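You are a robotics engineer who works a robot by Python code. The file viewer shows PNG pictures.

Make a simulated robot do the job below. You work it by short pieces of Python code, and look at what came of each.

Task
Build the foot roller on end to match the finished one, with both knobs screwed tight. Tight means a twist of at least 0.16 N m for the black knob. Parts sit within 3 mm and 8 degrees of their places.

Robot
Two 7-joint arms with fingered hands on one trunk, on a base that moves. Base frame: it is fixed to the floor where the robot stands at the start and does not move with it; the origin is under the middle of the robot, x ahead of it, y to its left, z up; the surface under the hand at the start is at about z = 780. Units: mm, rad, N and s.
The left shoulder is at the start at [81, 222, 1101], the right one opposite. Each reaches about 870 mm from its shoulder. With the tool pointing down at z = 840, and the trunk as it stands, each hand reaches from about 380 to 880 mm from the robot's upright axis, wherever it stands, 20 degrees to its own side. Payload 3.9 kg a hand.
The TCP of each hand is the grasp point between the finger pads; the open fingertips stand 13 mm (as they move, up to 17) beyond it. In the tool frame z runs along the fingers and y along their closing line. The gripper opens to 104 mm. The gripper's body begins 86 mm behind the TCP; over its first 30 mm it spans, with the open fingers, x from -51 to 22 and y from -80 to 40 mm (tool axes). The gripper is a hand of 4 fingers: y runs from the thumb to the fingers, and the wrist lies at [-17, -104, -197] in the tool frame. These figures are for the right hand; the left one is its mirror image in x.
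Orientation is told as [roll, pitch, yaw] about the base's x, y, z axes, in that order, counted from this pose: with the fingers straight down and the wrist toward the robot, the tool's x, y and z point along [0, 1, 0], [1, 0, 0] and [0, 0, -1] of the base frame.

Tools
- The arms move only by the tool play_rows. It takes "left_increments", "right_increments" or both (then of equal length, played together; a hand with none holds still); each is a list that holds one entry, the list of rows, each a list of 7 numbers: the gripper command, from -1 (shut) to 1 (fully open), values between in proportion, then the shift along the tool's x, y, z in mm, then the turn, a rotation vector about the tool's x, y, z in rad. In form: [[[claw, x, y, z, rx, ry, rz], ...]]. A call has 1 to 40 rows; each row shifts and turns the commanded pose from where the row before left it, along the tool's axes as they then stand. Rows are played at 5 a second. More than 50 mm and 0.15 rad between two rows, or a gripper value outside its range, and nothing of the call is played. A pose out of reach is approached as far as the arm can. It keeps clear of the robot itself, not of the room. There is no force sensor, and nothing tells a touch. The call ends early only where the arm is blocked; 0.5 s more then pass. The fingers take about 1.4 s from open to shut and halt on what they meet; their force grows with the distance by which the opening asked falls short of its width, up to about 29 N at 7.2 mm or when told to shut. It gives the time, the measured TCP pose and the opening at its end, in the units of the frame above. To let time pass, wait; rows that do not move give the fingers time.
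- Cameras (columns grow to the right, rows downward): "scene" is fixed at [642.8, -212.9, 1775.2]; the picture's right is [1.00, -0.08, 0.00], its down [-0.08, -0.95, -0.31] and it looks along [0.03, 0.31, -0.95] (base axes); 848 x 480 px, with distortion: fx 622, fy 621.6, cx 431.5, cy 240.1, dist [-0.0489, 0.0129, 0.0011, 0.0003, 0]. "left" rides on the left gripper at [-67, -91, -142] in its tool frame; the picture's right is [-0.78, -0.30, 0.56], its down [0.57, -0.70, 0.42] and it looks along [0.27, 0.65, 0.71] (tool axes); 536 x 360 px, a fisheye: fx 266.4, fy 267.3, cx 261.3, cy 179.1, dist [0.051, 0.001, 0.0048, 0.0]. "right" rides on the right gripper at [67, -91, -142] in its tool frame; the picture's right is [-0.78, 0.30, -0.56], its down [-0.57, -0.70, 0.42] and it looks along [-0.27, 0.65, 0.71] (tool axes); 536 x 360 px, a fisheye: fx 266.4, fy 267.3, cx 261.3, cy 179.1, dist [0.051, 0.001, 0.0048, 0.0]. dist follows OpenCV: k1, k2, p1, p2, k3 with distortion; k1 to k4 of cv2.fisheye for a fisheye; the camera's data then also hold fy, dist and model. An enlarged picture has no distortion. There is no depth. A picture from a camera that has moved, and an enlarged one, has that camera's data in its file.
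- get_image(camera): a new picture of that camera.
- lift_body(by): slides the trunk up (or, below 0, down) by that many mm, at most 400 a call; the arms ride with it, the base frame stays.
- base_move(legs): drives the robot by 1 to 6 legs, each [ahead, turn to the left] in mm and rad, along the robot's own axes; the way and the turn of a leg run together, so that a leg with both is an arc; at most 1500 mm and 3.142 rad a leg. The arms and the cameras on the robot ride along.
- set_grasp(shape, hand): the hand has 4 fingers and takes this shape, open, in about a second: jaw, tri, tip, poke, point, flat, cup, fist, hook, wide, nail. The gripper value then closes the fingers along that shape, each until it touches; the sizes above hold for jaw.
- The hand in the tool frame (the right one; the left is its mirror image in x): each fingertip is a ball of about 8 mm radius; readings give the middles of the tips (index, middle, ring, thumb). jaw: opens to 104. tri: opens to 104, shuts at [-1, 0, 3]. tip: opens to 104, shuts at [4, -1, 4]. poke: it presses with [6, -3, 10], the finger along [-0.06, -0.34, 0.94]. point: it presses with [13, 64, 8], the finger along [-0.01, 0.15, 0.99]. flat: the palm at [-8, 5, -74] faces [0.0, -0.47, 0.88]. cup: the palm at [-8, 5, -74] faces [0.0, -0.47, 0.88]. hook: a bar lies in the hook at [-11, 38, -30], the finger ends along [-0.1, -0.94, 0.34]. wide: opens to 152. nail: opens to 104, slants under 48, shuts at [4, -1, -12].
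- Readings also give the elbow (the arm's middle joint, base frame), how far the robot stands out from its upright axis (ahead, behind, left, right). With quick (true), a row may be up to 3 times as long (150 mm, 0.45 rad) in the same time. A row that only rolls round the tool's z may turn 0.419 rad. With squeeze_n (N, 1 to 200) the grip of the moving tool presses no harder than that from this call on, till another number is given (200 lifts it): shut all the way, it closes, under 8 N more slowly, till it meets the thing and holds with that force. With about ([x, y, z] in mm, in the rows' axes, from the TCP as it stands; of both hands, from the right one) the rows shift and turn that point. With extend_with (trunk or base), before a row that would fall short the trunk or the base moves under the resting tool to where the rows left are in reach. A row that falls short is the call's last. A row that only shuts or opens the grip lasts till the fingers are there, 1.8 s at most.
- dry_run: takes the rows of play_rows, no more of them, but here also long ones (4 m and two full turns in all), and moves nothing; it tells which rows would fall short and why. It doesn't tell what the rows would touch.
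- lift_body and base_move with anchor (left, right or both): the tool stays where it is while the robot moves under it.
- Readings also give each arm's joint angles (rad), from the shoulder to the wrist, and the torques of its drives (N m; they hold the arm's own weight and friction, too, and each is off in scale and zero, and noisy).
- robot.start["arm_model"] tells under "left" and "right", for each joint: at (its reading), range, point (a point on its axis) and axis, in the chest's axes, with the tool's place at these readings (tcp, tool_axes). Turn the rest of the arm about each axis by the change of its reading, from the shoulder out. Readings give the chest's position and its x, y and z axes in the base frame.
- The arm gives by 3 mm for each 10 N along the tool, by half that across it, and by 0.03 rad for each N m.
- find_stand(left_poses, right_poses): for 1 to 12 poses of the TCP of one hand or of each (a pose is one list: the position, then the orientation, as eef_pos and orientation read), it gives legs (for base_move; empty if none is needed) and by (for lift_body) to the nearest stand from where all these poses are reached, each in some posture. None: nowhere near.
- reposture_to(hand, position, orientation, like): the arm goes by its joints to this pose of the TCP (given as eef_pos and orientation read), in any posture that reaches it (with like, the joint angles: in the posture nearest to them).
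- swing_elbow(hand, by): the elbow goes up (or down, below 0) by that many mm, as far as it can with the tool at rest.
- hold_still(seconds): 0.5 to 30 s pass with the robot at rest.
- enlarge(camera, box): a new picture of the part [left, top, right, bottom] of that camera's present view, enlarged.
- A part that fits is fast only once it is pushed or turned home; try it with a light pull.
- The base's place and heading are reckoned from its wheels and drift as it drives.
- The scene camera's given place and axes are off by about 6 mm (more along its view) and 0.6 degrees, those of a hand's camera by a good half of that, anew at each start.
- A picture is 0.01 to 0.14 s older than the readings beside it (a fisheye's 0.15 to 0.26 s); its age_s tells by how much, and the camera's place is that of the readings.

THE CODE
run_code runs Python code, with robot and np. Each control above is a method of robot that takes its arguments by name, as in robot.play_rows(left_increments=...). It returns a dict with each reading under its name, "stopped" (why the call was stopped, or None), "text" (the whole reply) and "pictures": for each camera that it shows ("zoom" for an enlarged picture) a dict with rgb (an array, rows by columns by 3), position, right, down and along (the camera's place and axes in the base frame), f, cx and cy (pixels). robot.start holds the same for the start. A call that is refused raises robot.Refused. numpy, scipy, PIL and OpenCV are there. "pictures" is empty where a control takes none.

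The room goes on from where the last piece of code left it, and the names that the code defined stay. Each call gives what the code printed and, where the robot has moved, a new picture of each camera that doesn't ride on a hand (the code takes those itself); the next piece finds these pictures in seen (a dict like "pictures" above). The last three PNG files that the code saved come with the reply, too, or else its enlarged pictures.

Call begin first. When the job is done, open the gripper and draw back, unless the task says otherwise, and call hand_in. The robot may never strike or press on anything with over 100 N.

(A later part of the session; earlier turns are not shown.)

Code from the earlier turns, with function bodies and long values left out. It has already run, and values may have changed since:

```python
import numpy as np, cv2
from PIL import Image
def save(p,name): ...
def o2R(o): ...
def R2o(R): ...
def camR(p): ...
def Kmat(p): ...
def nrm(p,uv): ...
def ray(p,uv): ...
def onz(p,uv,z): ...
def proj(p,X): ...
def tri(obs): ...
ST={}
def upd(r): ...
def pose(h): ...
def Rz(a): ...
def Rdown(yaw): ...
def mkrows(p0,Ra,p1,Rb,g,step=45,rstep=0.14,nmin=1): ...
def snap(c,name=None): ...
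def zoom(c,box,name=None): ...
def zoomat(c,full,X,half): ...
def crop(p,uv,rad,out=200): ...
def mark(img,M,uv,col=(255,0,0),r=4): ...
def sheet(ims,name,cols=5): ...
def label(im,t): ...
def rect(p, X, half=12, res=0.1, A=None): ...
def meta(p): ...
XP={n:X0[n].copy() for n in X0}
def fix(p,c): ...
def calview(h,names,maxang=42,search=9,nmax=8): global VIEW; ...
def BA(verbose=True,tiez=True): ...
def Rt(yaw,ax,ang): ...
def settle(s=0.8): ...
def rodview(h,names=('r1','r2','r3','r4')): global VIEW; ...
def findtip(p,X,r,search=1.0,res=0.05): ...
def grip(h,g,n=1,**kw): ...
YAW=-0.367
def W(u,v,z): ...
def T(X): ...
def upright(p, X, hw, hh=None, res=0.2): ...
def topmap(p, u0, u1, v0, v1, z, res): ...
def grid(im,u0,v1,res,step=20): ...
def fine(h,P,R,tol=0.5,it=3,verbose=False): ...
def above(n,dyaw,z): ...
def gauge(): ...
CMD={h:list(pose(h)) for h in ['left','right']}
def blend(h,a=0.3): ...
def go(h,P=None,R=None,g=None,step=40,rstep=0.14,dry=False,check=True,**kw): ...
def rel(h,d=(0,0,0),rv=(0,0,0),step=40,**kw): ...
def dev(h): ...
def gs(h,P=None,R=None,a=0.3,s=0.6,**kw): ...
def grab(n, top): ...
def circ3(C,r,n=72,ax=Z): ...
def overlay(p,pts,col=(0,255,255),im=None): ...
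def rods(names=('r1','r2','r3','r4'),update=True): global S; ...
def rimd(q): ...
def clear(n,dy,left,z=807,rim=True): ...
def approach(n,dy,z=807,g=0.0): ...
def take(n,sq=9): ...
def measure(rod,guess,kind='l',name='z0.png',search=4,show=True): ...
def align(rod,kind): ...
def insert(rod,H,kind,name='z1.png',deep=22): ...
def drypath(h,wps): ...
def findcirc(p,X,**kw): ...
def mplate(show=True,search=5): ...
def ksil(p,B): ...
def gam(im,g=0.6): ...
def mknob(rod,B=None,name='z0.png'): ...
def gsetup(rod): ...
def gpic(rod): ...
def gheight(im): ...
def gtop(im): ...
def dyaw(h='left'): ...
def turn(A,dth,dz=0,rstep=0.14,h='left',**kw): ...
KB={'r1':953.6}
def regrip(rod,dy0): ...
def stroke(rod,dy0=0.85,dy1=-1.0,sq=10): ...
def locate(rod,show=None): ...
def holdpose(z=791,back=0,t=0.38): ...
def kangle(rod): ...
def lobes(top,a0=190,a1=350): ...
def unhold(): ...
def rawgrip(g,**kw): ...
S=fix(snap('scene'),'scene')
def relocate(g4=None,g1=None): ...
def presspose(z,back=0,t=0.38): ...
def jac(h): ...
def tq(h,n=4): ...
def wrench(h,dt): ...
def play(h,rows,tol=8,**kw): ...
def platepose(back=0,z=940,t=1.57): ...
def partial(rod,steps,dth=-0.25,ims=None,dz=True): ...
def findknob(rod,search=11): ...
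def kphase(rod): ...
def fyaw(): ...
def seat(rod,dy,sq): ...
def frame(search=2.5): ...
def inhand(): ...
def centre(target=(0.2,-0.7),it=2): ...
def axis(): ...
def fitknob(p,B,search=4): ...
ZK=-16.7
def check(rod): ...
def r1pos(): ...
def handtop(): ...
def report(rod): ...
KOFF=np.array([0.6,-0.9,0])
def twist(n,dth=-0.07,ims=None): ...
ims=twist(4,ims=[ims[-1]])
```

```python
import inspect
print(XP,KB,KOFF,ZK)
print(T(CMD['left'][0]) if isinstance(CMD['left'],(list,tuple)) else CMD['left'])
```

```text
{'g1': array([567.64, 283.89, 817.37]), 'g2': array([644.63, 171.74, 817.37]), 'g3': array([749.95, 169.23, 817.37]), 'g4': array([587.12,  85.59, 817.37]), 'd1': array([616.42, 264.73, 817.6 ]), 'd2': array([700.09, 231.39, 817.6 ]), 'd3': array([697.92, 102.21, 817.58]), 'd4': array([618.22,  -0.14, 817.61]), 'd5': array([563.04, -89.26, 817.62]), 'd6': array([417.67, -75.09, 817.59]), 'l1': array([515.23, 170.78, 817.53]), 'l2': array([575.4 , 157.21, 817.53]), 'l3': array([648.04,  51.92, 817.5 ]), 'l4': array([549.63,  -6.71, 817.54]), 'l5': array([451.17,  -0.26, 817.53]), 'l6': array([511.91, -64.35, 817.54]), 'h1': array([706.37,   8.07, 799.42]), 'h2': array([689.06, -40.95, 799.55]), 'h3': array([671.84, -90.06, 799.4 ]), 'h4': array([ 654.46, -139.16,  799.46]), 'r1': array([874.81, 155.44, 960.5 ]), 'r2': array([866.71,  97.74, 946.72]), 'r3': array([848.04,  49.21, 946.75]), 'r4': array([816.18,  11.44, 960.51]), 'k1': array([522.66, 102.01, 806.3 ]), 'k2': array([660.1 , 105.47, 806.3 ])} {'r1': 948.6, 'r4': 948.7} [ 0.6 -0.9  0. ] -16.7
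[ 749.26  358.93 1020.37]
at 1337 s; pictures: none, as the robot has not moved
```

```python
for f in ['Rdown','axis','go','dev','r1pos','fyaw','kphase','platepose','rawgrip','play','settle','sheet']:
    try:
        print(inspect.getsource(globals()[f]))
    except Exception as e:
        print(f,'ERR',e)
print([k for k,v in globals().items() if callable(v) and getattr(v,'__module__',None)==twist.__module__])
print(dyaw(), CMD['left'][1])
```

```text
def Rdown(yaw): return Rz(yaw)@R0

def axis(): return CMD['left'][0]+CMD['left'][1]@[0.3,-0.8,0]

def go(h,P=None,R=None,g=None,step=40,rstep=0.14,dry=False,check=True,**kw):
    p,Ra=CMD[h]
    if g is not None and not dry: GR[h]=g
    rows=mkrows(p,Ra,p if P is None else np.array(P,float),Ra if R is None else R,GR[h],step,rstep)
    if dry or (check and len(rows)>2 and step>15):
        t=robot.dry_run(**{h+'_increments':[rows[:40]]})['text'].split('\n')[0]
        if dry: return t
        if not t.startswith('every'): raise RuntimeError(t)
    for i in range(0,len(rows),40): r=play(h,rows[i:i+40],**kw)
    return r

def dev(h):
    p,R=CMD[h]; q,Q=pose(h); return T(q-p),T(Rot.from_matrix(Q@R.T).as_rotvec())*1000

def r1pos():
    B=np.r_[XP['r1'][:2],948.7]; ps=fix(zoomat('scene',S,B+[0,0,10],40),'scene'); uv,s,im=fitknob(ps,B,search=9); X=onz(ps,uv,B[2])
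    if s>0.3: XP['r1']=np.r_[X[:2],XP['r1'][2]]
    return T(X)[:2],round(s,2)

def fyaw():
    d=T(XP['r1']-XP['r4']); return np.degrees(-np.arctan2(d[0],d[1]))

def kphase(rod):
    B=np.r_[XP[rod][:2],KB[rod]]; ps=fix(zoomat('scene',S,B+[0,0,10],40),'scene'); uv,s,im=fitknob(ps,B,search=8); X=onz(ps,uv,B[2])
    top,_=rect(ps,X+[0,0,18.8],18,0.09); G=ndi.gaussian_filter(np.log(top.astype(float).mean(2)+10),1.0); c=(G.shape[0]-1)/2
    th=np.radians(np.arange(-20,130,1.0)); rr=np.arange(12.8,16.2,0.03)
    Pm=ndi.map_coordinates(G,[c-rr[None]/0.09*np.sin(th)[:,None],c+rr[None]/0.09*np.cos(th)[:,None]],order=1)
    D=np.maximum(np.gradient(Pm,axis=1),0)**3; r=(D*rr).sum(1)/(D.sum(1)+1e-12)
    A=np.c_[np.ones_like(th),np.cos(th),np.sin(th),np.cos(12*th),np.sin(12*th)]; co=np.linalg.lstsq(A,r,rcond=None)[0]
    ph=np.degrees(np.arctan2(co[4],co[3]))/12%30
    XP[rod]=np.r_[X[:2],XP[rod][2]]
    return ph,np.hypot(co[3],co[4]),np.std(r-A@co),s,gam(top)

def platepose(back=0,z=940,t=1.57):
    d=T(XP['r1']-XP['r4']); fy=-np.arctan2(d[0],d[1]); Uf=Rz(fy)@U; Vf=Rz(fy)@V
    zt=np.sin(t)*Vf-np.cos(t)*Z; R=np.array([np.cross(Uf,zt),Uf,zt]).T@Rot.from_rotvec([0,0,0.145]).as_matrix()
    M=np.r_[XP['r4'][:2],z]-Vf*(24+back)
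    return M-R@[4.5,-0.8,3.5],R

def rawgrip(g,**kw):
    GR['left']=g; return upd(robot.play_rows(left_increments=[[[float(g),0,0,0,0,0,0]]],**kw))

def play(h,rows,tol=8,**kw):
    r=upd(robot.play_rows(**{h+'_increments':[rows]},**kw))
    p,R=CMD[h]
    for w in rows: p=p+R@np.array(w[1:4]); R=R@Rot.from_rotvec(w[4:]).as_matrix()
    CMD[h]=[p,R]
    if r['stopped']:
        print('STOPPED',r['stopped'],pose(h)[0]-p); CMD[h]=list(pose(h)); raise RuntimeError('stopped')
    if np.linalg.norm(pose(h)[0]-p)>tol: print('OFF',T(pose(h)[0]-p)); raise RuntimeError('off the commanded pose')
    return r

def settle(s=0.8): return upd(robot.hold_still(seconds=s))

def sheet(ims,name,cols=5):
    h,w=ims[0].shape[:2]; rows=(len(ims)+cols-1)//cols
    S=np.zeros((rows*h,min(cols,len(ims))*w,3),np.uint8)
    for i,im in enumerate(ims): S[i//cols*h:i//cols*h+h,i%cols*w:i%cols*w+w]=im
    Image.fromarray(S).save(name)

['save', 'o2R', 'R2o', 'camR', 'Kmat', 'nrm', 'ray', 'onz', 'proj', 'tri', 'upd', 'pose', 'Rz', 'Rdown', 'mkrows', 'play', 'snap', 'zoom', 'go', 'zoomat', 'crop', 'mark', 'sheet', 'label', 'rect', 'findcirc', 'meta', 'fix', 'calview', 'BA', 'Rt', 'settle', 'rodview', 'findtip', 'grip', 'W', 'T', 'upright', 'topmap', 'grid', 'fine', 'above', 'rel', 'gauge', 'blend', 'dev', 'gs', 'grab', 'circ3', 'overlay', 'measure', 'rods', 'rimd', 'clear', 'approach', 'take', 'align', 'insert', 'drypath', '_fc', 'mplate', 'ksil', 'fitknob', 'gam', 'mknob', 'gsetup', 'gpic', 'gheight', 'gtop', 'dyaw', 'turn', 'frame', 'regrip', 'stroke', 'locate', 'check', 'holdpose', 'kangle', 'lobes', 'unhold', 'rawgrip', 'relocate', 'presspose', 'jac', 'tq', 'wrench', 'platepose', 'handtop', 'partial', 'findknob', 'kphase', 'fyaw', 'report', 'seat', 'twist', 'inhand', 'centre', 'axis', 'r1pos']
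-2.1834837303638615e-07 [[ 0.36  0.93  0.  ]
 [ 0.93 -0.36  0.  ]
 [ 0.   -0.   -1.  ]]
at 1337 s; pictures: none, as the robot has not moved
```

```python
ROD='r4'
R=Rdown(YAW+0.0); P=np.r_[XP['r4'][:2],KB['r4']-ZK+45]
go('left',P-R@KOFF,R,step=15)
turn(XP['r4'],0.15-dyaw())
KOFF=np.array([1.0,-0.9,0])
t0=seat('r4',0.15,15)
centre()
tl0=tq('left',4)
ims=[handtop()]
o=inhand(); print(o[:2]); 
sheet([ims[0],cv2.resize(o[2],ims[0].shape[:2][::-1])],'a.png')
```

```text
open [ 0.54 -0.3  -0.63] [1.87 1.7  1.4 ]
shut [ 0.53 -0.84 -0.63] [1.87 1.7  1.4 ] 18.3 [[-8.0, 14.8, 4.1], [10.8, 13.5, 3.2], [29.5, -5.6, -62.9], [-0.1, -18.1, 2.2]]
 in hand [3.02 0.34] 0.036
 in hand [ 2.32 -0.11] 0.033
 in hand [ 1.44 -0.63]
(array([ 1.46, -0.91]), np.float64(0.034))
at 1350 s; pictures: scene, a.png
```

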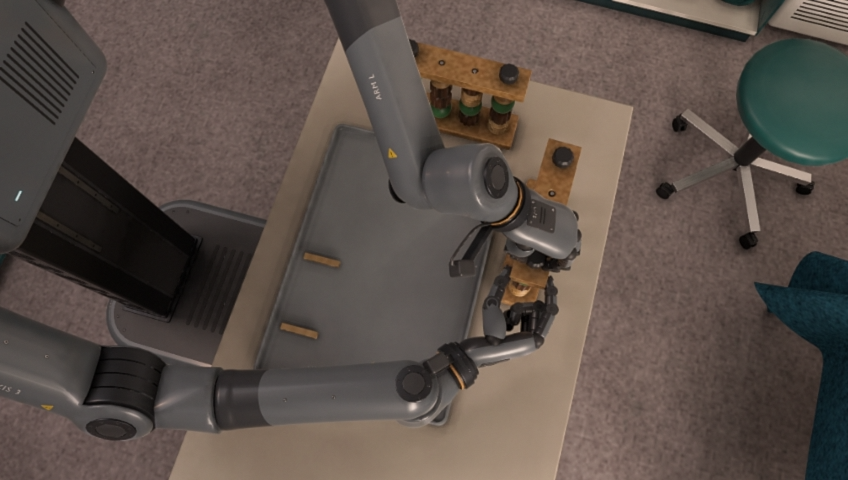

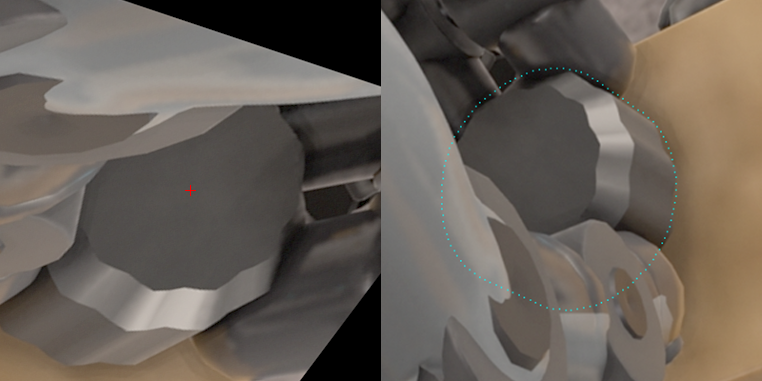

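```python
ims=twist(4,ims=ims[:1]); sheet(ims,'a.png')
```

```text
0.08 [-1.83 -0.33 -1.03] [-3.75 -1.92  3.4 ] 17.5 in hand [-1.47  0.9 ] w [ 0.49 -0.97  1.32 -0.11  0.15 -0.2 ] j7 -0.05 [760.88 461.61] R 35.6
0.01 [-1.95  0.1  -1.13] [-4.89 -0.67  5.4 ] 17.2 in hand [-2.26 -0.26] w [ 0.95 -0.74  0.37 -0.17  0.16 -0.31] j7 -0.10 [761.01 461.6 ] R 35.6
-0.06 [-0.74 -1.   -0.43] [ 0.6  -8.65  2.4 ] 15.1 in hand [-0.08 -0.32] w [ 3.64 -4.71 -0.83  0.04  0.6  -0.07] j7 0.14 [761.31 461.55] R 35.8
halt
at 1357 s; pictures: scene, a.png
```

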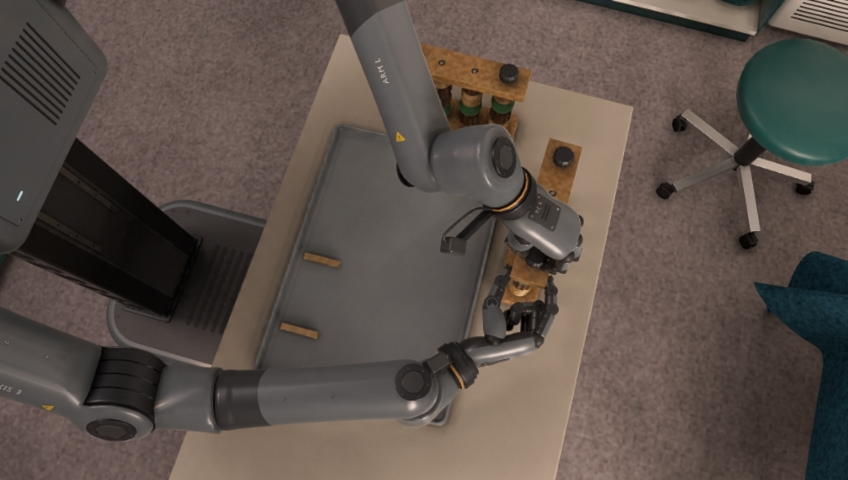

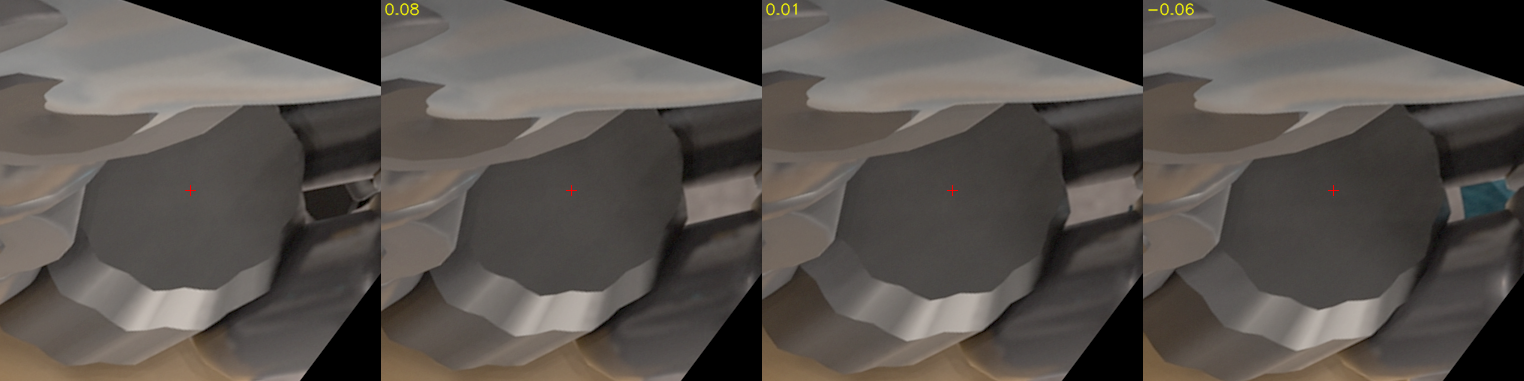

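```python
tA=tq('left',3); dA=dev('left')
grip('left',-0.2); settle(0.6)
tB=tq('left',3); dB=dev('left')
print('loaded-released',wrench('left',tA-tB),dA,dB)
rel('left',[0,0,45],step=12)
turn(XP['r4'],-dyaw())
rel('left',W(-40,75,20))
settle(); blend('left',0.4)
im=report('r4'); save(im,'a.png') if False else Image.fromarray(im).save('a.png')
```

```text
loaded-released [ 1.76  1.83 -0.38 -0.1  -0.29 -0.09] (array([-0.74, -1.  , -0.33]), array([ 0.6 , -8.65,  3.4 ])) (array([ 0.54,  0.14, -0.33]), array([ 0.6 , -8.65,  2.4 ]))
r4 at [757.98 305.86] phase 3.2 amp 0.35 res 0.05 fit 0.91 frame yaw -1.22  rel 4.5
at 1366 s; pictures: scene, a.png
```

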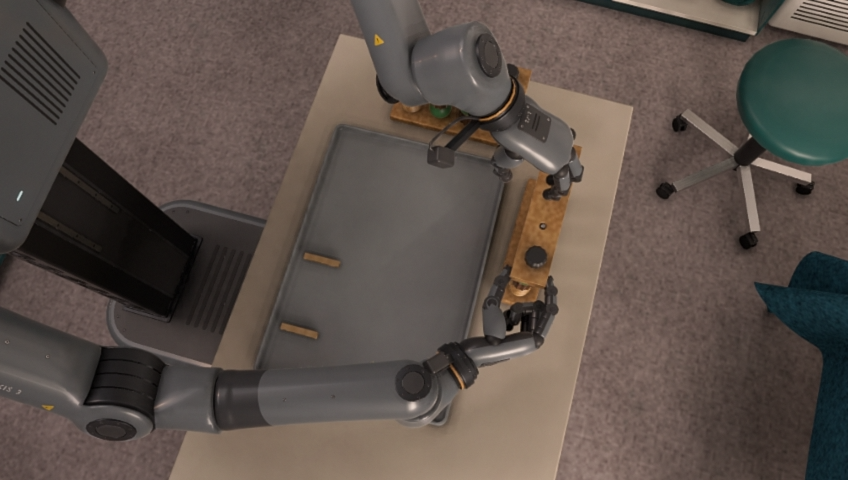

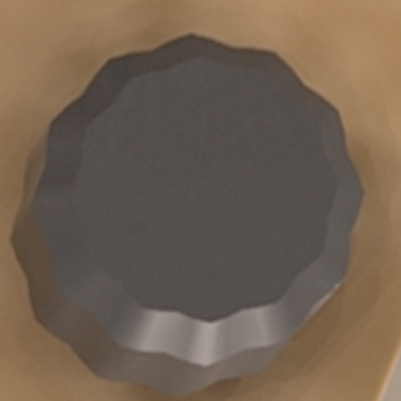

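```python
R=Rdown(YAW+0.0); P=np.r_[XP['r4'][:2],KB['r4']-ZK+45]
go('left',P-R@KOFF,R,step=15)
turn(XP['r4'],0.22-dyaw())
R=Rdown(YAW+0.22)
for dz in (20,8,0):
    P=np.r_[XP['r4'][:2],KB['r4']-ZK+dz]; gs('left',P-R@KOFF,R,a=0.3,s=0.5,step=12,g=-0.2)
tb0=tq('left',6); print('open',*dev('left'),tb0)
BASE=[]
for i in range(8):
    turn(axis(),-0.07,0,rstep=0.035); t=tq('left',6); BASE.append((dyaw(),t.copy(),dev('left'),np.array(ST['left_joint angles']) if 'left_joint angles' in ST else None))
    print('%.2f'%dyaw(),*dev('left'),'w',wrench('left',t-tb0),'dt',t-tb0)
print([k for k in ST if k.startswith('left')])
```

```text
open [-1.04  0.95  0.07] [-1.21 -0.99  2.1 ] [18.35  9.58  5.59 -5.16 -0.86  0.04 -0.02]
0.15 [-0.12 -0.25 -0.53] [-0.14 -1.74 -0.9 ] w [ 0.7  -0.59 -0.1   0.09  0.18  0.05] dt [-0.1  -0.14  0.23 -0.01  0.02  0.02 -0.  ]
0.08 [1.3  0.35 0.07] [ 1.57  0.42 -5.9 ] w [ 0.09 -0.6   0.25  0.03  0.18  0.02] dt [-0.09 -0.17  0.44  0.15  0.06  0.08  0.01]
0.01 [ 1.59  0.51 -0.43] [ 3.6   0.34 -0.9 ] w [ 0.02 -0.53  0.29  0.01  0.22 -0.01] dt [-0.04 -0.23  0.37  0.21  0.07  0.1   0.  ]
-0.06 [1.37 0.37 0.07] [4.61 0.03 0.1 ] w [ 0.02 -0.48  0.34 -0.06  0.23 -0.05] dt [-0.   -0.22  0.43  0.22  0.09  0.17  0.02]
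-0.13 [ 1.42  0.64 -0.03] [ 5.59 -0.43 -2.9 ] w [ 0.33 -0.41  0.49 -0.1   0.4  -0.12] dt [ 0.05 -0.21  0.42  0.22  0.14  0.21  0.02]
-0.20 [1.06 0.87 0.27] [4.96 1.35 3.1 ] w [ 1.18 -0.91  0.28 -0.05  0.63 -0.17] dt [-0.05 -0.42  0.57  0.25  0.17  0.27  0.01]
-0.27 [ 0.28  0.82 -0.53] [ 5.48 -1.2  -1.9 ] w [ 0.98 -0.73  0.52 -0.13  0.63 -0.24] dt [ 0.02 -0.36  0.67  0.27  0.17  0.32  0.02]
-0.34 [1.99 0.97 0.47] [ 0.88 -5.3  -1.89] w [ 1.08 -0.45  0.47 -0.27  0.61 -0.34] dt [ 0.13 -0.34  0.59  0.24  0.18  0.4   0.02]
['left_eef_pos', 'left_orientation', 'left_gripper_width', 'left_shape', 'left_fingertips', 'left_joint angles', 'left_joint torques', 'left_elbow', "left joints allow a turn about the tool's z of"]
at 1406 s; pictures: scene
```

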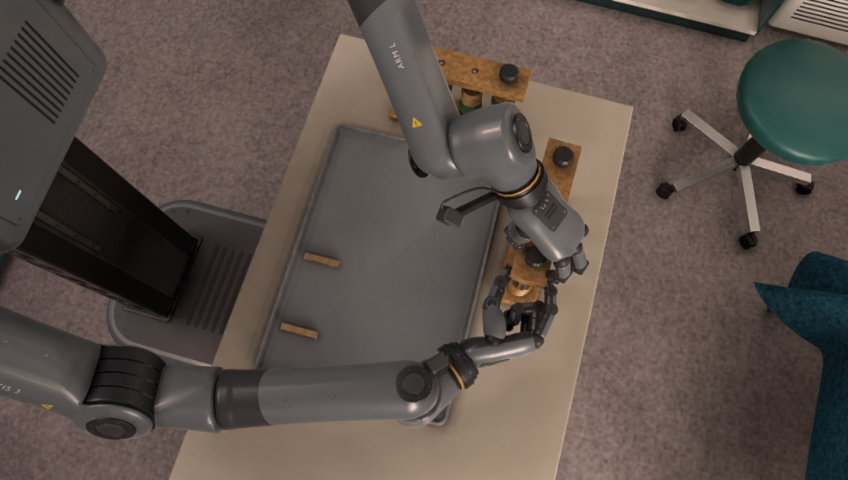

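```python
JJ,_=jac('left'); print('j7 row',JJ[6])
bd=np.array([0.22]+[b[0] for b in BASE]); bt=np.array([tb0]+[b[1] for b in BASE])
def tbase(dy): return np.array([np.interp(dy,bd[::-1],bt[::-1,j]) for j in range(7)])
turn(axis(),0.22-dyaw(),0,rstep=0.07)
KOFF=np.array([2.0,-0.9,0])
R=Rdown(YAW+0.22); P=np.r_[XP['r4'][:2],KB['r4']-ZK]; gs('left',P-R@KOFF,R,a=0.3,s=0.5,step=12,g=-0.2)
to=tq('left',4); print('open',*dev('left'),'vs base',to-tb0)
rawgrip(-1,squeeze_n=16); settle(0.6); print('shut',*dev('left'),ST['left_gripper_width'],ST['left_fingertips'])
if dev('left')[0][2]>3: rawgrip(-0.2); raise RuntimeError('fingers climbed')
t=tq('left',4); print('w',wrench('left',t-to),t-to)
ims=[handtop()]; print(inhand()[:2])
def twist2(n,dth=-0.05):
    for i in range(n):
        turn(axis(),dth,0,rstep=0.025); t=tq('left',5); im=handtop(); label(im,'%.2f'%dyaw()); ims.append(im); o=inhand()[0]
        d=t-tbase(dyaw())-(to-tb0)
        print('%.2f'%dyaw(),*dev('left'),ST['left_gripper_width'],'in hand',o,'w',wrench('left',d),'dt',d,r1pos()[0],'R',ST['right_gripper_width'],ST['left_fingertips'][3])
        if abs(dev('left')[0]).max()>4 or ST['left_gripper_width']<16.5: print('halt'); break
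twist2(3); sheet(ims,'a.png')
```

```text
j7 row [ 0.   -0.04  0.01 -0.57  0.2   0.8 ]
open [-0.05  0.42  0.35] [-0.15  0.68 -1.4 ] vs base [-0.08  0.09  0.07  0.11 -0.01 -0.02  0.02]
shut [ 1.11  1.3  -1.75] [-0.15  0.68 -1.4 ] 19.5 [[-9.0, 15.5, 4.0], [10.8, 14.8, 3.5], [29.7, -7.0, -59.3], [0.1, -22.1, 3.4]]
w [-0.5   0.19  0.93 -0.01  0.05 -0.01] [ 0.39  0.16  0.14 -0.05 -0.01 -0.04 -0.02]
(array([ 1.07, -0.92]), np.float64(0.044))
0.17 [ 1.    1.08 -1.75] [-2.26  1.34  2.6 ] 18.7 in hand [-0.02 -2.93] w [ 0.71 -0.03 -0.43  0.04  0.13 -0.05] dt [-0.11 -0.1  -0.22 -0.02 -0.    0.01 -0.07] [760.93 461.58] R 34.1 [-0.4, -20.8, 3.3]
0.12 [ 1.1   1.16 -1.75] [0.66 2.8  8.6 ] 18.6 in hand [ 1.26 -1.81] w [ 1.62 -0.58 -0.69  0.12  0.17 -0.14] dt [ 0.2  -0.44 -0.22 -0.1  -0.14  0.13 -0.15] [760.98 461.55] R 34.1 [-0.6, -21.7, 3.2]
0.07 [ 0.92  1.44 -1.85] [0.8  2.77 6.6 ] 18.9 in hand [ 0.45 -2.02] w [ 1.89 -0.42 -0.11  0.01  0.09 -0.26] dt [ 0.6  -0.18  0.13 -0.37 -0.28  0.25 -0.18] [761.11 461.54] R 34.1 [-0.2, -22.5, 3.4]
at 1425 s; pictures: scene, a.png
```

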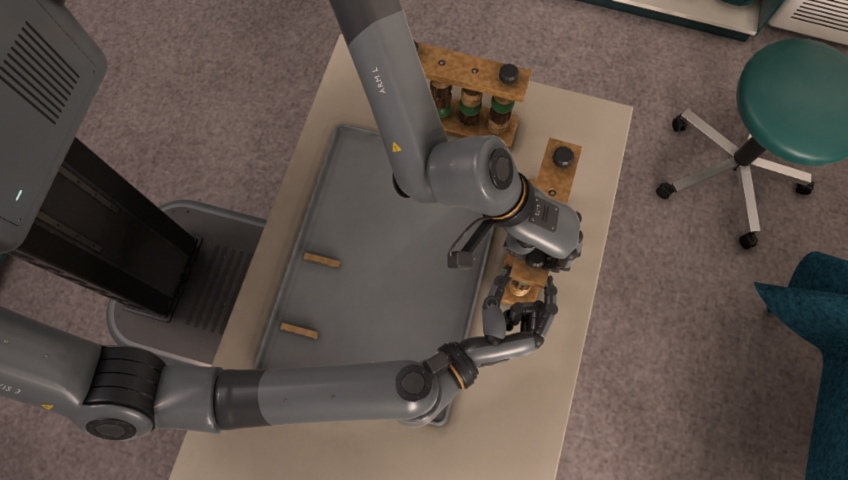

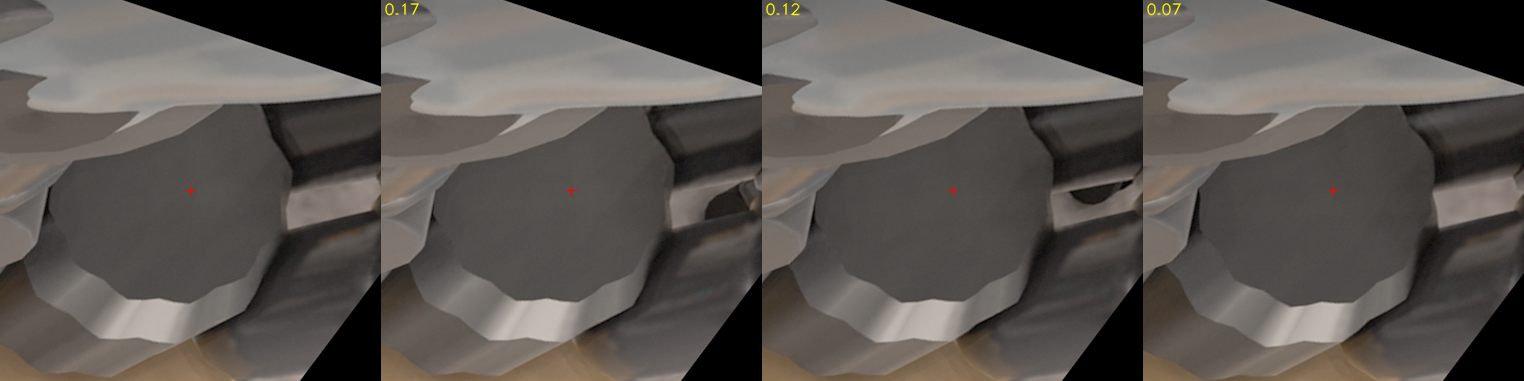

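```python
twist2(3); sheet(ims[2:],'a.png')
```

```text
0.02 [ 0.72  1.19 -1.55] [ 0.93  2.72 10.6 ] 17.3 in hand [-0.57 -0.84] w [ 2.54 -3.5  -1.    0.21  0.5  -0.2 ] dt [ 0.38 -1.95  1.02  0.57 -0.13  0.7  -0.15] [761.77 461.32] R 34.1 [-0.4, -20.9, 3.3]
-0.03 [ 1.39  0.09 -0.85] [1.02 0.67 2.6 ] 15.2 in hand [ 0.33 -2.51] w [ 2.13 -0.43 -0.49  0.02  0.41 -0.23] dt [ 0.02 -0.23  0.01 -0.18 -0.06  0.18 -0.15] [762.05 461.36] R 34.1 [1.2, -20.6, 1.1]
halt
at 1432 s; pictures: scene, a.png
```

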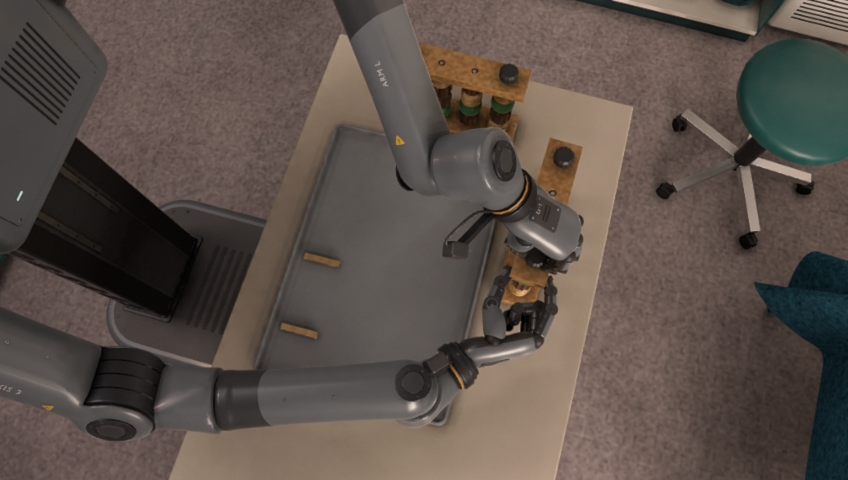

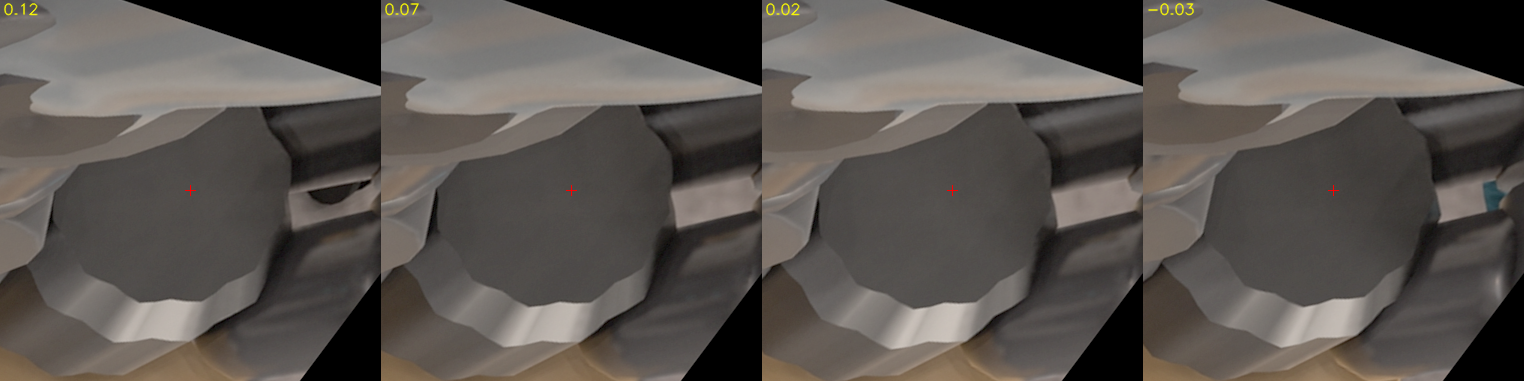

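```python
tA=tq('left',5); dA=dev('left')
grip('left',-0.2); settle(0.6)
tB=tq('left',5); dB=dev('left')
print('loaded-released',wrench('left',tA-tB),tA-tB,dA,dB)
rel('left',[0,0,45],step=12)
turn(XP['r4'],-dyaw())
rel('left',W(-70,75,30))
settle(); blend('left',0.4)
im=report('r4'); im1=report('r1'); sheet([im,im1],'a.png')
```

```text
loaded-released [ 0.67 -0.87 -0.51  0.01  0.16 -0.11] [-0.17 -0.54  0.3   0.26 -0.01  0.23 -0.06] (array([ 1.45,  0.22, -0.95]), array([1.05, 1.67, 0.6 ])) (array([1.14, 0.74, 0.35]), array([ 4.02,  0.58, -0.4 ]))
r4 at [757.79 305.64] phase 3.1 amp 0.35 res 0.05 fit 0.92 frame yaw -1.52  rel 4.6
r1 at [761.98 461.48] phase 13.7 amp 0.37 res 0.08 fit 0.67 frame yaw -1.54  rel 15.3
at 1443 s; pictures: scene, a.png
```

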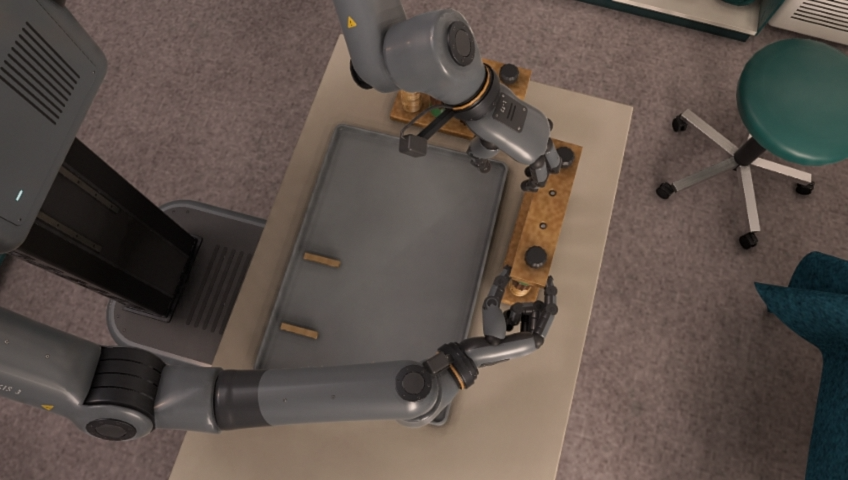

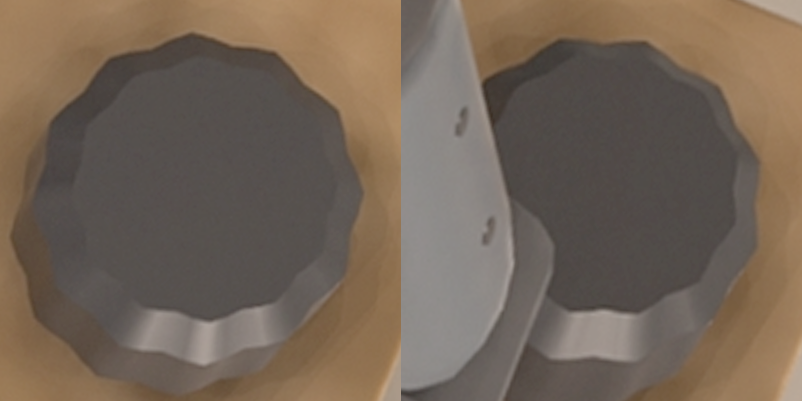

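```python
print('released vs base',tB-tbase(-0.03)-(to-tb0))
rel('left',W(-25,0,0)); settle(); blend('left',0.4)
im1=report('r1'); ph1=None
ROD='r1'; KOFF=np.array([2.0,-0.9,0])
P=np.r_[XP['r1'][:2],KB['r1']-ZK+45]
for dy in (0.4,0.22,0,-0.2):
    R=Rdown(YAW+dy); print(dy,go('left',P-R@KOFF,R,dry=True), '|', go('left',P-[0,0,45]-R@KOFF,R,dry=True))
print(T(CMD['left'][0]))
```

```text
released vs base [ 0.07 -0.05 -0.14 -0.22  0.03  0.02 -0.  ]
r1 at [761.81 461.52] phase 13.5 amp 0.36 res 0.06 fit 0.95 frame yaw -1.48  rel 15.0
0.4 every row is in reach | every row is in reach
0.22 every row is in reach | every row is in reach
0 every row is in reach | every row is in reach
-0.2 every row is in reach | every row is in reach
[ 665.24  380.01 1039.95]
at 1444 s; pictures: scene, 2649_zoom.png
```

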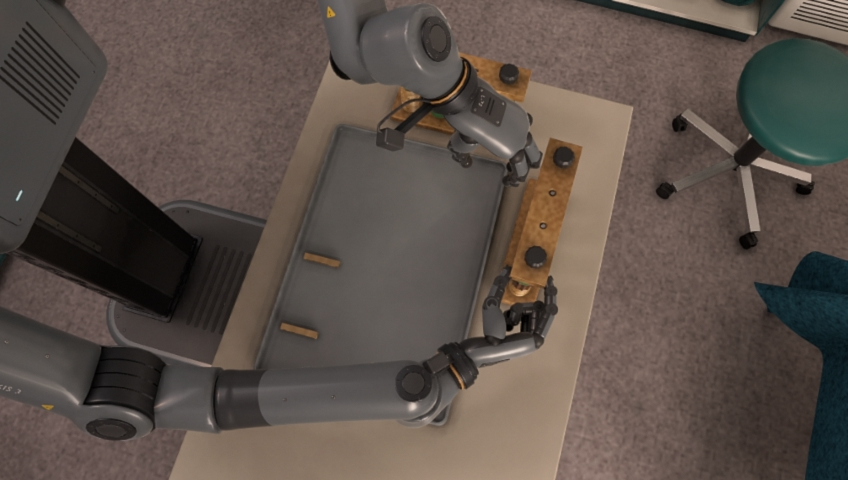

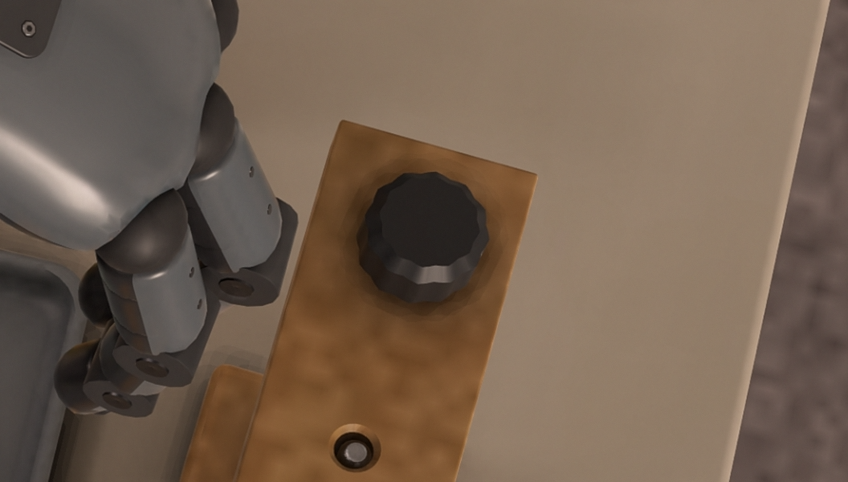

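```python
R=Rdown(YAW+0.0); P=np.r_[XP['r1'][:2],KB['r1']-ZK+55]
go('left',P-R@KOFF,R,step=20)
turn(XP['r1'],0.22-dyaw())
R=Rdown(YAW+0.22)
for dz in (25,10,0):
    P=np.r_[XP['r1'][:2],KB['r1']-ZK+dz]; gs('left',P-R@KOFF,R,a=0.3,s=0.5,step=12,g=-0.2)
tb0=tq('left',5); print('open',*dev('left'),tb0)
BASE=[]
for i in range(4):
    turn(axis(),-0.1,0,rstep=0.035); t=tq('left',5); BASE.append((dyaw(),t.copy(),dev('left')))
    print('%.2f'%dyaw(),*dev('left'),'w',wrench('left',t-tb0),'dt',t-tb0)
bd=np.array([0.22]+[b[0] for b in BASE]); bt=np.array([tb0]+[b[1] for b in BASE])
turn(axis(),0.22-dyaw(),0,rstep=0.07)
R=Rdown(YAW+0.22); P=np.r_[XP['r1'][:2],KB['r1']-ZK]; gs('left',P-R@KOFF,R,a=0.3,s=0.5,step=12,g=-0.2)
to=tq('left',4); print('open',*dev('left'),'vs base',to-tb0)
print(inhand()[:2]); o=inhand(); sheet([handtop(),cv2.resize(o[2],(381,381))],'a.png')
```

```text
open [0.8  0.21 0.63] [ 0.3  -1.37 -0.7 ] [17.81  8.24  6.45 -4.68 -0.77  0.15  0.  ]
0.12 [-0.16 -1.36  0.43] [ 2.52 -4.12  5.31] w [ 0.39  0.15  0.05 -0.09  0.09 -0.06] dt [-0.05  0.1   0.13 -0.07  0.02  0.07 -0.  ]
0.02 [ 1.12  1.03 -0.27] [ 4.01 -0.31  6.3 ] w [ 1.31 -0.13 -0.58 -0.11  0.21 -0.09] dt [-0.18 -0.2   0.1  -0.03  0.05  0.14  0.01]
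-0.08 [ 0.59 -0.5   1.53] [-4.26 -3.07  2.29] w [ 1.76  0.02 -0.56 -0.22  0.36 -0.2 ] dt [-0.1  -0.24  0.08 -0.05  0.09  0.22  0.  ]
-0.18 [ 0.75 -0.17  0.53] [-4.36 -1.65  2.29] w [ 2.1   0.37 -0.68 -0.38  0.34 -0.32] dt [ 0.03 -0.19 -0.01 -0.16  0.1   0.32  0.  ]
open [0.64 0.15 0.63] [-0.68 -0.15  2.1 ] vs base [ 0.03  0.09  0.28  0.14 -0.04  0.01 -0.01]
(array([ 1.48, -3.26]), np.float64(0.044))
at 1472 s; pictures: scene, a.png
```

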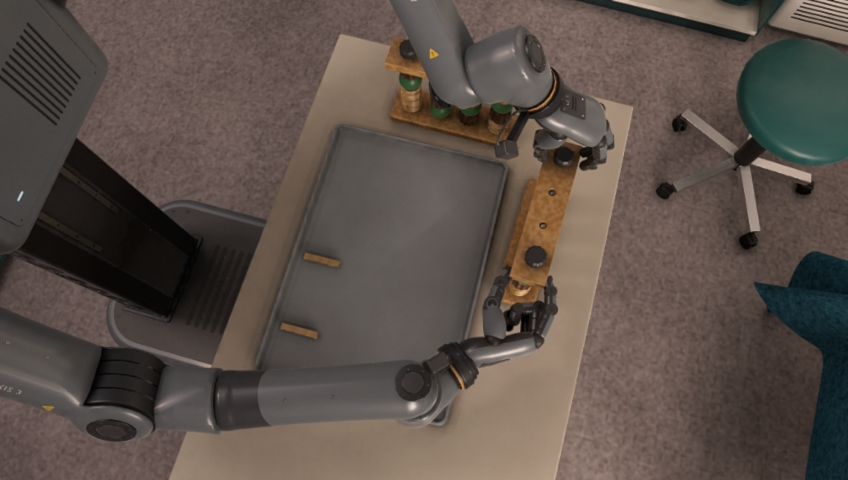

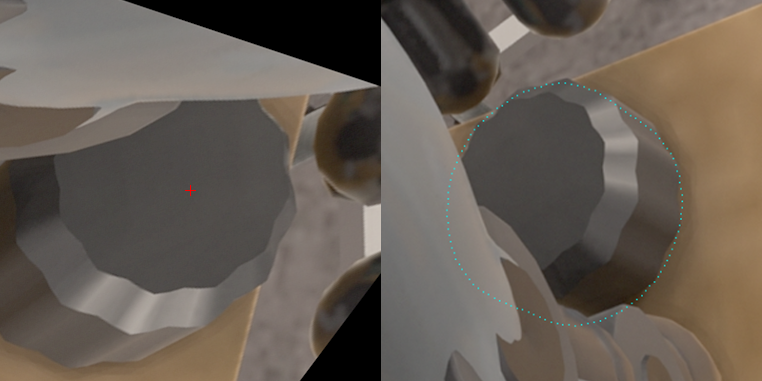

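```python
def r4pos():
    B=np.r_[XP['r4'][:2],948.7]; ps=fix(zoomat('scene',S,B+[0,0,10],40),'scene'); uv,s,im=fitknob(ps,B,search=9); X=onz(ps,uv,B[2]); return T(X)[:2],round(s,2)
def twist2(n,dth=-0.05):
    for i in range(n):
        turn(axis(),dth,0,rstep=0.025); t=tq('left',5); im=handtop(); label(im,'%.2f'%dyaw()); ims.append(im); o=inhand()[0]
        d=t-tbase(dyaw())-(to-tb0)
        print('%.2f'%dyaw(),*dev('left'),ST['left_gripper_width'],'in hand',o,'w',wrench('left',d),'dt',d,r4pos()[0],'R',ST['right_gripper_width'],ST['left_fingertips'][3])
        if abs(dev('left')[0]).max()>4 or ST['left_gripper_width']<16.5: print('halt'); break
rawgrip(-1,squeeze_n=16); settle(0.6); print('shut',*dev('left'),ST['left_gripper_width'],ST['left_fingertips'])
if dev('left')[0][2]>3: rawgrip(-0.2); raise RuntimeError('fingers climbed')
t=tq('left',4); print('w',wrench('left',t-to),t-to)
ims=[handtop()]; print(inhand()[:2])
twist2(3); sheet(ims,'a.png')
```

```text
shut [ 0.37 -0.27  0.23] [-0.68 -0.15  2.1 ] 20.9 [[-7.7, 15.8, 3.8], [11.1, 18.2, 2.5], [30.0, -7.1, -60.6], [-0.2, -21.8, 2.7]]
w [-0.26  1.54  1.21 -0.08 -0.22 -0.05] [ 0.71  1.05 -0.17 -0.82 -0.18 -0.17 -0.01]
(array([ 1.75, -1.29]), np.float64(0.042))
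0.17 [ 0.53 -0.06  0.23] [ 0.82 -2.9   9.1 ] 20.4 in hand [ 1.24 -2.31] w [ 1.28 -0.58 -0.67  0.08 -0.02  0.02] dt [ 0.1  -0.36  0.12 -0.1  -0.1   0.1   0.01] [757.57 306.05] R 33.5 [0.8, -22.3, 3.1]
0.12 [-0.69  1.22  0.23] [ 2.78 -3.68  8.1 ] 20.4 in hand [-0.76 -1.26] w [-0.06  0.37 -0.33  0.02 -0.04 -0.13] dt [-0.14 -0.   -0.31  0.03 -0.08 -0.02 -0.13] [757.49 306.02] R 33.5 [-0.7, -20.6, 3.0]
0.07 [-0.68  1.26  0.23] [ 1.6  -3.89  8.1 ] 20.6 in hand [-0.81 -0.63] w [-0.57  2.25 -0.08 -0.   -0.14 -0.25] dt [-0.41  1.01 -0.91 -0.51 -0.18 -0.32 -0.27] [757.47 306.1 ] R 33.5 [-0.7, -20.6, 3.0]
at 1486 s; pictures: scene, a.png
```

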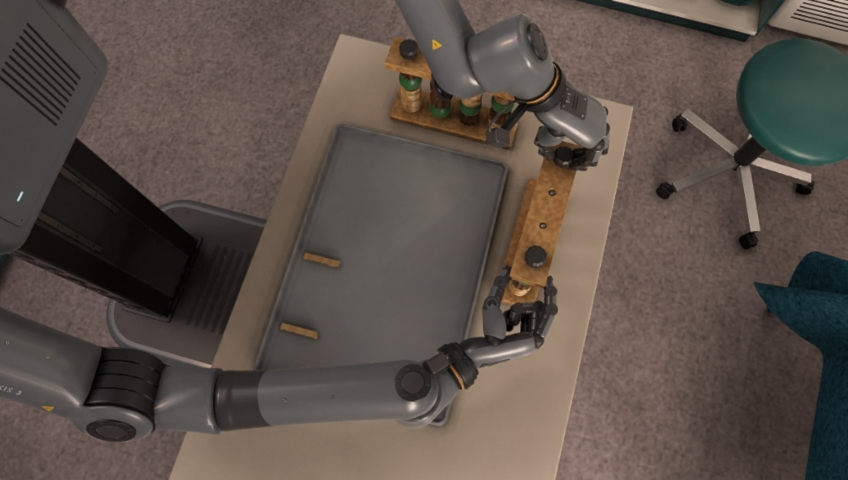

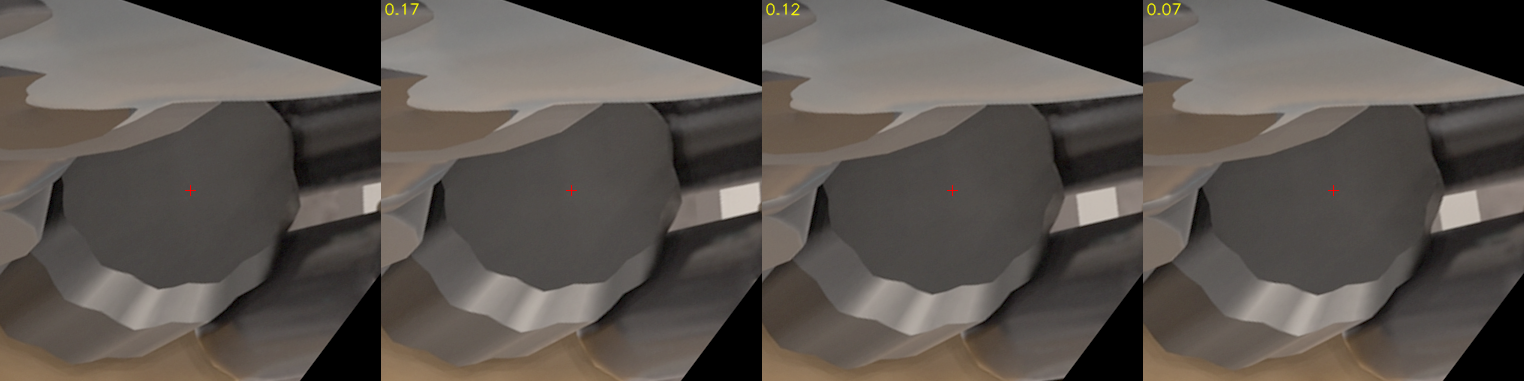

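```python
twist2(2); sheet(ims[2:],'a.png')
tA=tq('left',4); dA=dev('left')
grip('left',-0.2); settle(0.6)
tB=tq('left',4); dB=dev('left')
print('loaded-released',wrench('left',tA-tB),tA-tB,dA,dB)
rel('left',[0,0,55],step=12)
turn(XP['r1'],-dyaw())
rel('left',W(-95,-60,20),step=25)
settle(); blend('left',0.4)
im1=report('r1'); im=report('r4'); im1=report('r1'); sheet([im,im1],'b.png')
```

```text
0.02 [-0.49  0.84  0.23] [ 3.38 -2.91 12.1 ] 20.7 in hand [-0.75 -2.27] w [ 0.23  1.13  0.25 -0.02 -0.13 -0.33] dt [ 0.19  0.44 -0.12 -0.38 -0.3   0.03 -0.28] [757.45 306.19] R 33.5 [-0.7, -20.6, 3.0]
-0.03 [ 1.59 -0.58 -0.97] [ 3.32  0.93 18.1 ] 21.0 in hand [ 3.43 -1.34] w [-0.39  0.78  0.58 -0.07  0.09 -0.44] dt [ 0.17  0.08 -0.08  0.11 -0.2   0.11 -0.34] [756.66 306.39] R 33.5 [0.2, -21.3, 2.0]
loaded-released [-0.8   0.69  0.63 -0.04  0.06 -0.44] [ 0.12  0.01 -0.07  0.24 -0.21  0.1  -0.36] (array([ 1.59, -0.58, -0.87]), array([ 3.32,  0.93, 18.1 ])) (array([-0.5 ,  0.11, -0.87]), array([2.41, 3.94, 5.1 ]))
r1 at [763.13 462.18] phase 12.7 amp 0.36 res 0.09 fit 0.95 frame yaw -1.95  rel 14.7
r4 at [756.62 306.42] phase 2.4 amp 0.31 res 0.13 fit 0.91 frame yaw -2.39  rel 4.8
r1 at [763.08 462.21] phase 12.6 amp 0.34 res 0.08 fit 0.95 frame yaw -2.38  rel 15.0
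at 1503 s; pictures: scene, a.png, b.png
```

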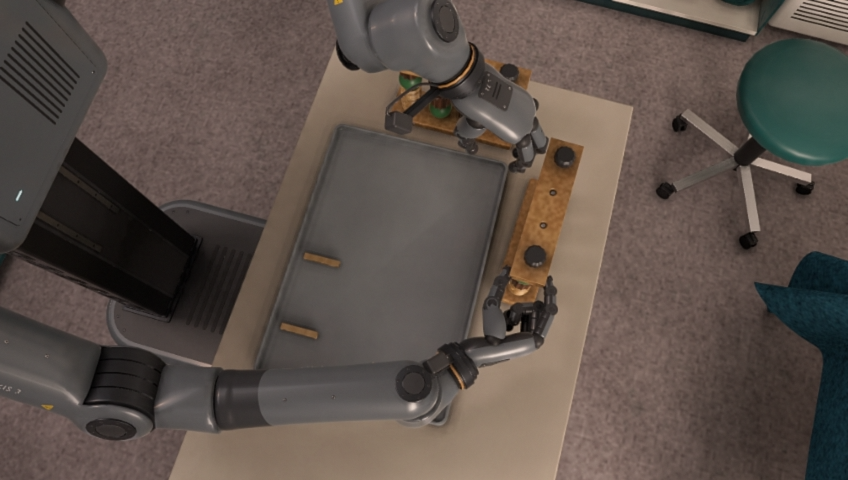

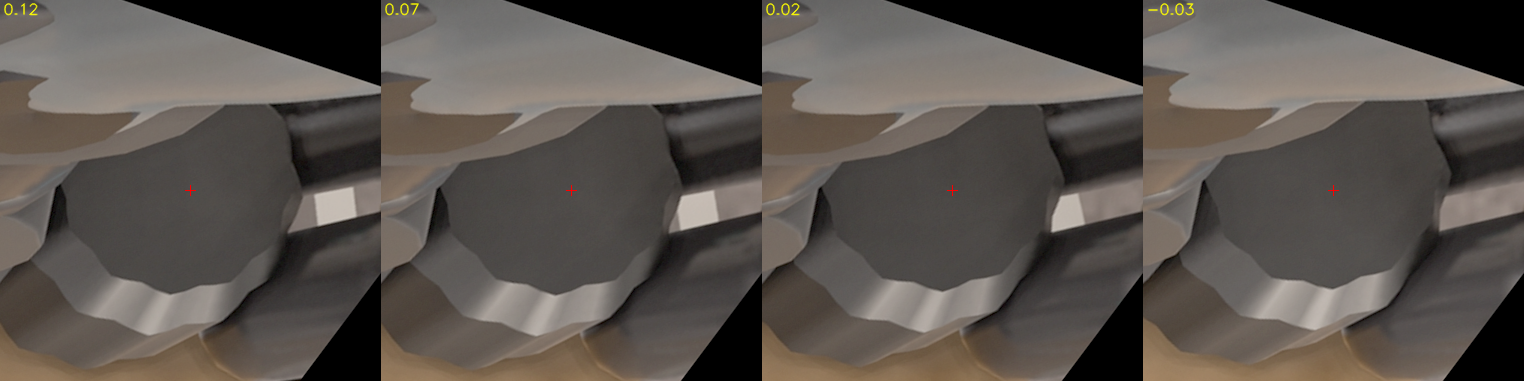

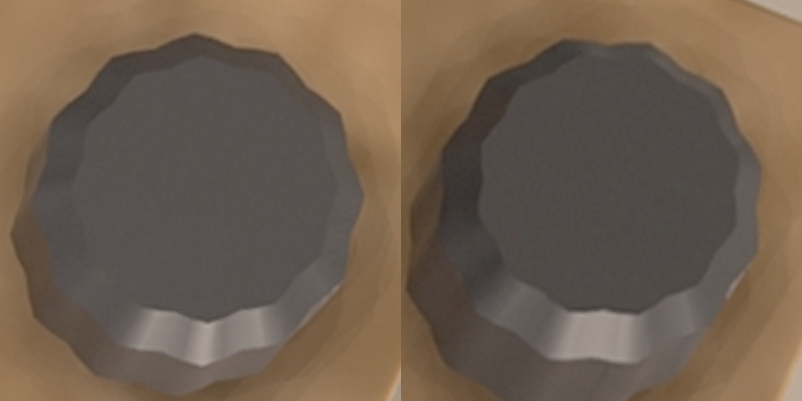

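```python
ROD='r4'; KOFF=np.array([2.0,-1.0,0]); D0=0.03
R=Rdown(YAW+0.0); P=np.r_[XP['r4'][:2],KB['r4']-ZK+55]
go('left',P-R@KOFF,R,step=20)
turn(XP['r4'],D0-dyaw())
R=Rdown(YAW+D0)
for dz in (25,10,0):
    P=np.r_[XP['r4'][:2],KB['r4']-ZK+dz]; gs('left',P-R@KOFF,R,a=0.3,s=0.5,step=12,g=-0.2)
tb0=tq('left',4); print('open',*dev('left'),tb0)
BASE=[]
for i in range(3):
    turn(axis(),-0.11,0,rstep=0.035); t=tq('left',4); BASE.append((dyaw(),t.copy(),dev('left')))
    print('%.2f'%dyaw(),*dev('left'),'dt',t-tb0)
bd=np.array([D0]+[b[0] for b in BASE]); bt=np.array([tb0]+[b[1] for b in BASE])
turn(axis(),D0-dyaw(),0,rstep=0.07)
R=Rdown(YAW+D0); P=np.r_[XP['r4'][:2],KB['r4']-ZK]; gs('left',P-R@KOFF,R,a=0.3,s=0.5,step=12,g=-0.2)
to=tq('left',4); print('open',*dev('left'),'vs base',to-tb0, inhand()[:2])
r4pos_=r4pos; r4pos=r1pos
rawgrip(-1,squeeze_n=16); settle(0.6); print('shut',*dev('left'),ST['left_gripper_width'],ST['left_fingertips'])
if dev('left')[0][2]>3: rawgrip(-0.2); raise RuntimeError('fingers climbed')
t=tq('left',3); print('w',wrench('left',t-to),t-to)
ims=[handtop()]; print(inhand()[:2])
twist2(3); sheet(ims,'a.png')
```

```text
open [-0.39 -0.9  -0.68] [ 1.38  0.74 -0.7 ] [18.28  9.35  6.43 -4.51 -0.84  0.13 -0.01]
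-0.08 [-0.26 -0.78 -0.48] [-3.61 -0.01  1.3 ] dt [ 0.07 -0.14  0.24  0.16  0.02  0.09  0.01]
-0.19 [-0.58 -0.3  -0.18] [-3.4   1.36  3.3 ] dt [ 0.17 -0.25  0.47  0.12  0.06  0.16  0.01]
-0.30 [ 1.76  1.08 -0.78] [-0.89 -4.23  0.3 ] dt [-0.03 -0.14  0.24 -0.13  0.1   0.26 -0.  ]
open [ 1.11  0.57 -0.35] [-1.99 -3.56  0.69] vs base [-0.06 -0.01  0.18 -0.09 -0.01  0.03 -0.01] (array([-0.75, -2.27]), np.float64(0.048))
shut [-0.2  -0.47 -0.45] [-1.99 -3.56  0.69] 23.9 [[-7.6, 17.2, 2.9], [11.1, 17.6, 4.5], [29.6, -7.2, -59.4], [0.2, -21.8, 2.3]]
w [-1.28  0.78  0.43 -0.11 -0.18 -0.02] [-0.08  0.31 -0.05  0.09  0.02 -0.06  0.02]
(array([ 0.3 , -1.46]), np.float64(0.042))
-0.02 [ 0.13 -0.41 -0.35] [-0.18 -4.5   4.7 ] 20.9 in hand [ 0.84 -2.33] w [ 0.91 -0.58 -0.51  0.08  0.1   0.03] dt [ 0.04 -0.29 -0.09 -0.04 -0.    0.04  0.  ] [763.04 462.24] R 32.9 [-0.5, -20.5, 2.2]
-0.07 [ 0.34 -0.3  -0.05] [ 0.67 -3.55  7.7 ] 20.4 in hand [ 2.81 -2.24] w [ 0.8  -0.55 -0.52  0.05  0.14 -0.05] dt [-0.06 -0.36 -0.04  0.08  0.    0.09 -0.04] [763.06 462.29] R 32.9 [0.2, -19.9, 2.5]
-0.12 [ 0.26 -0.3   0.05] [-2.03  0.74  3.7 ] 19.5 in hand [ 2.58 -1.3 ] w [ 0.94  0.53 -0.38 -0.05 -0.03 -0.17] dt [-0.01  0.26 -0.23 -0.32 -0.13  0.02 -0.12] [763.04 462.24] R 32.9 [0.1, -20.4, 2.0]
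at 1538 s; pictures: scene, a.png
```

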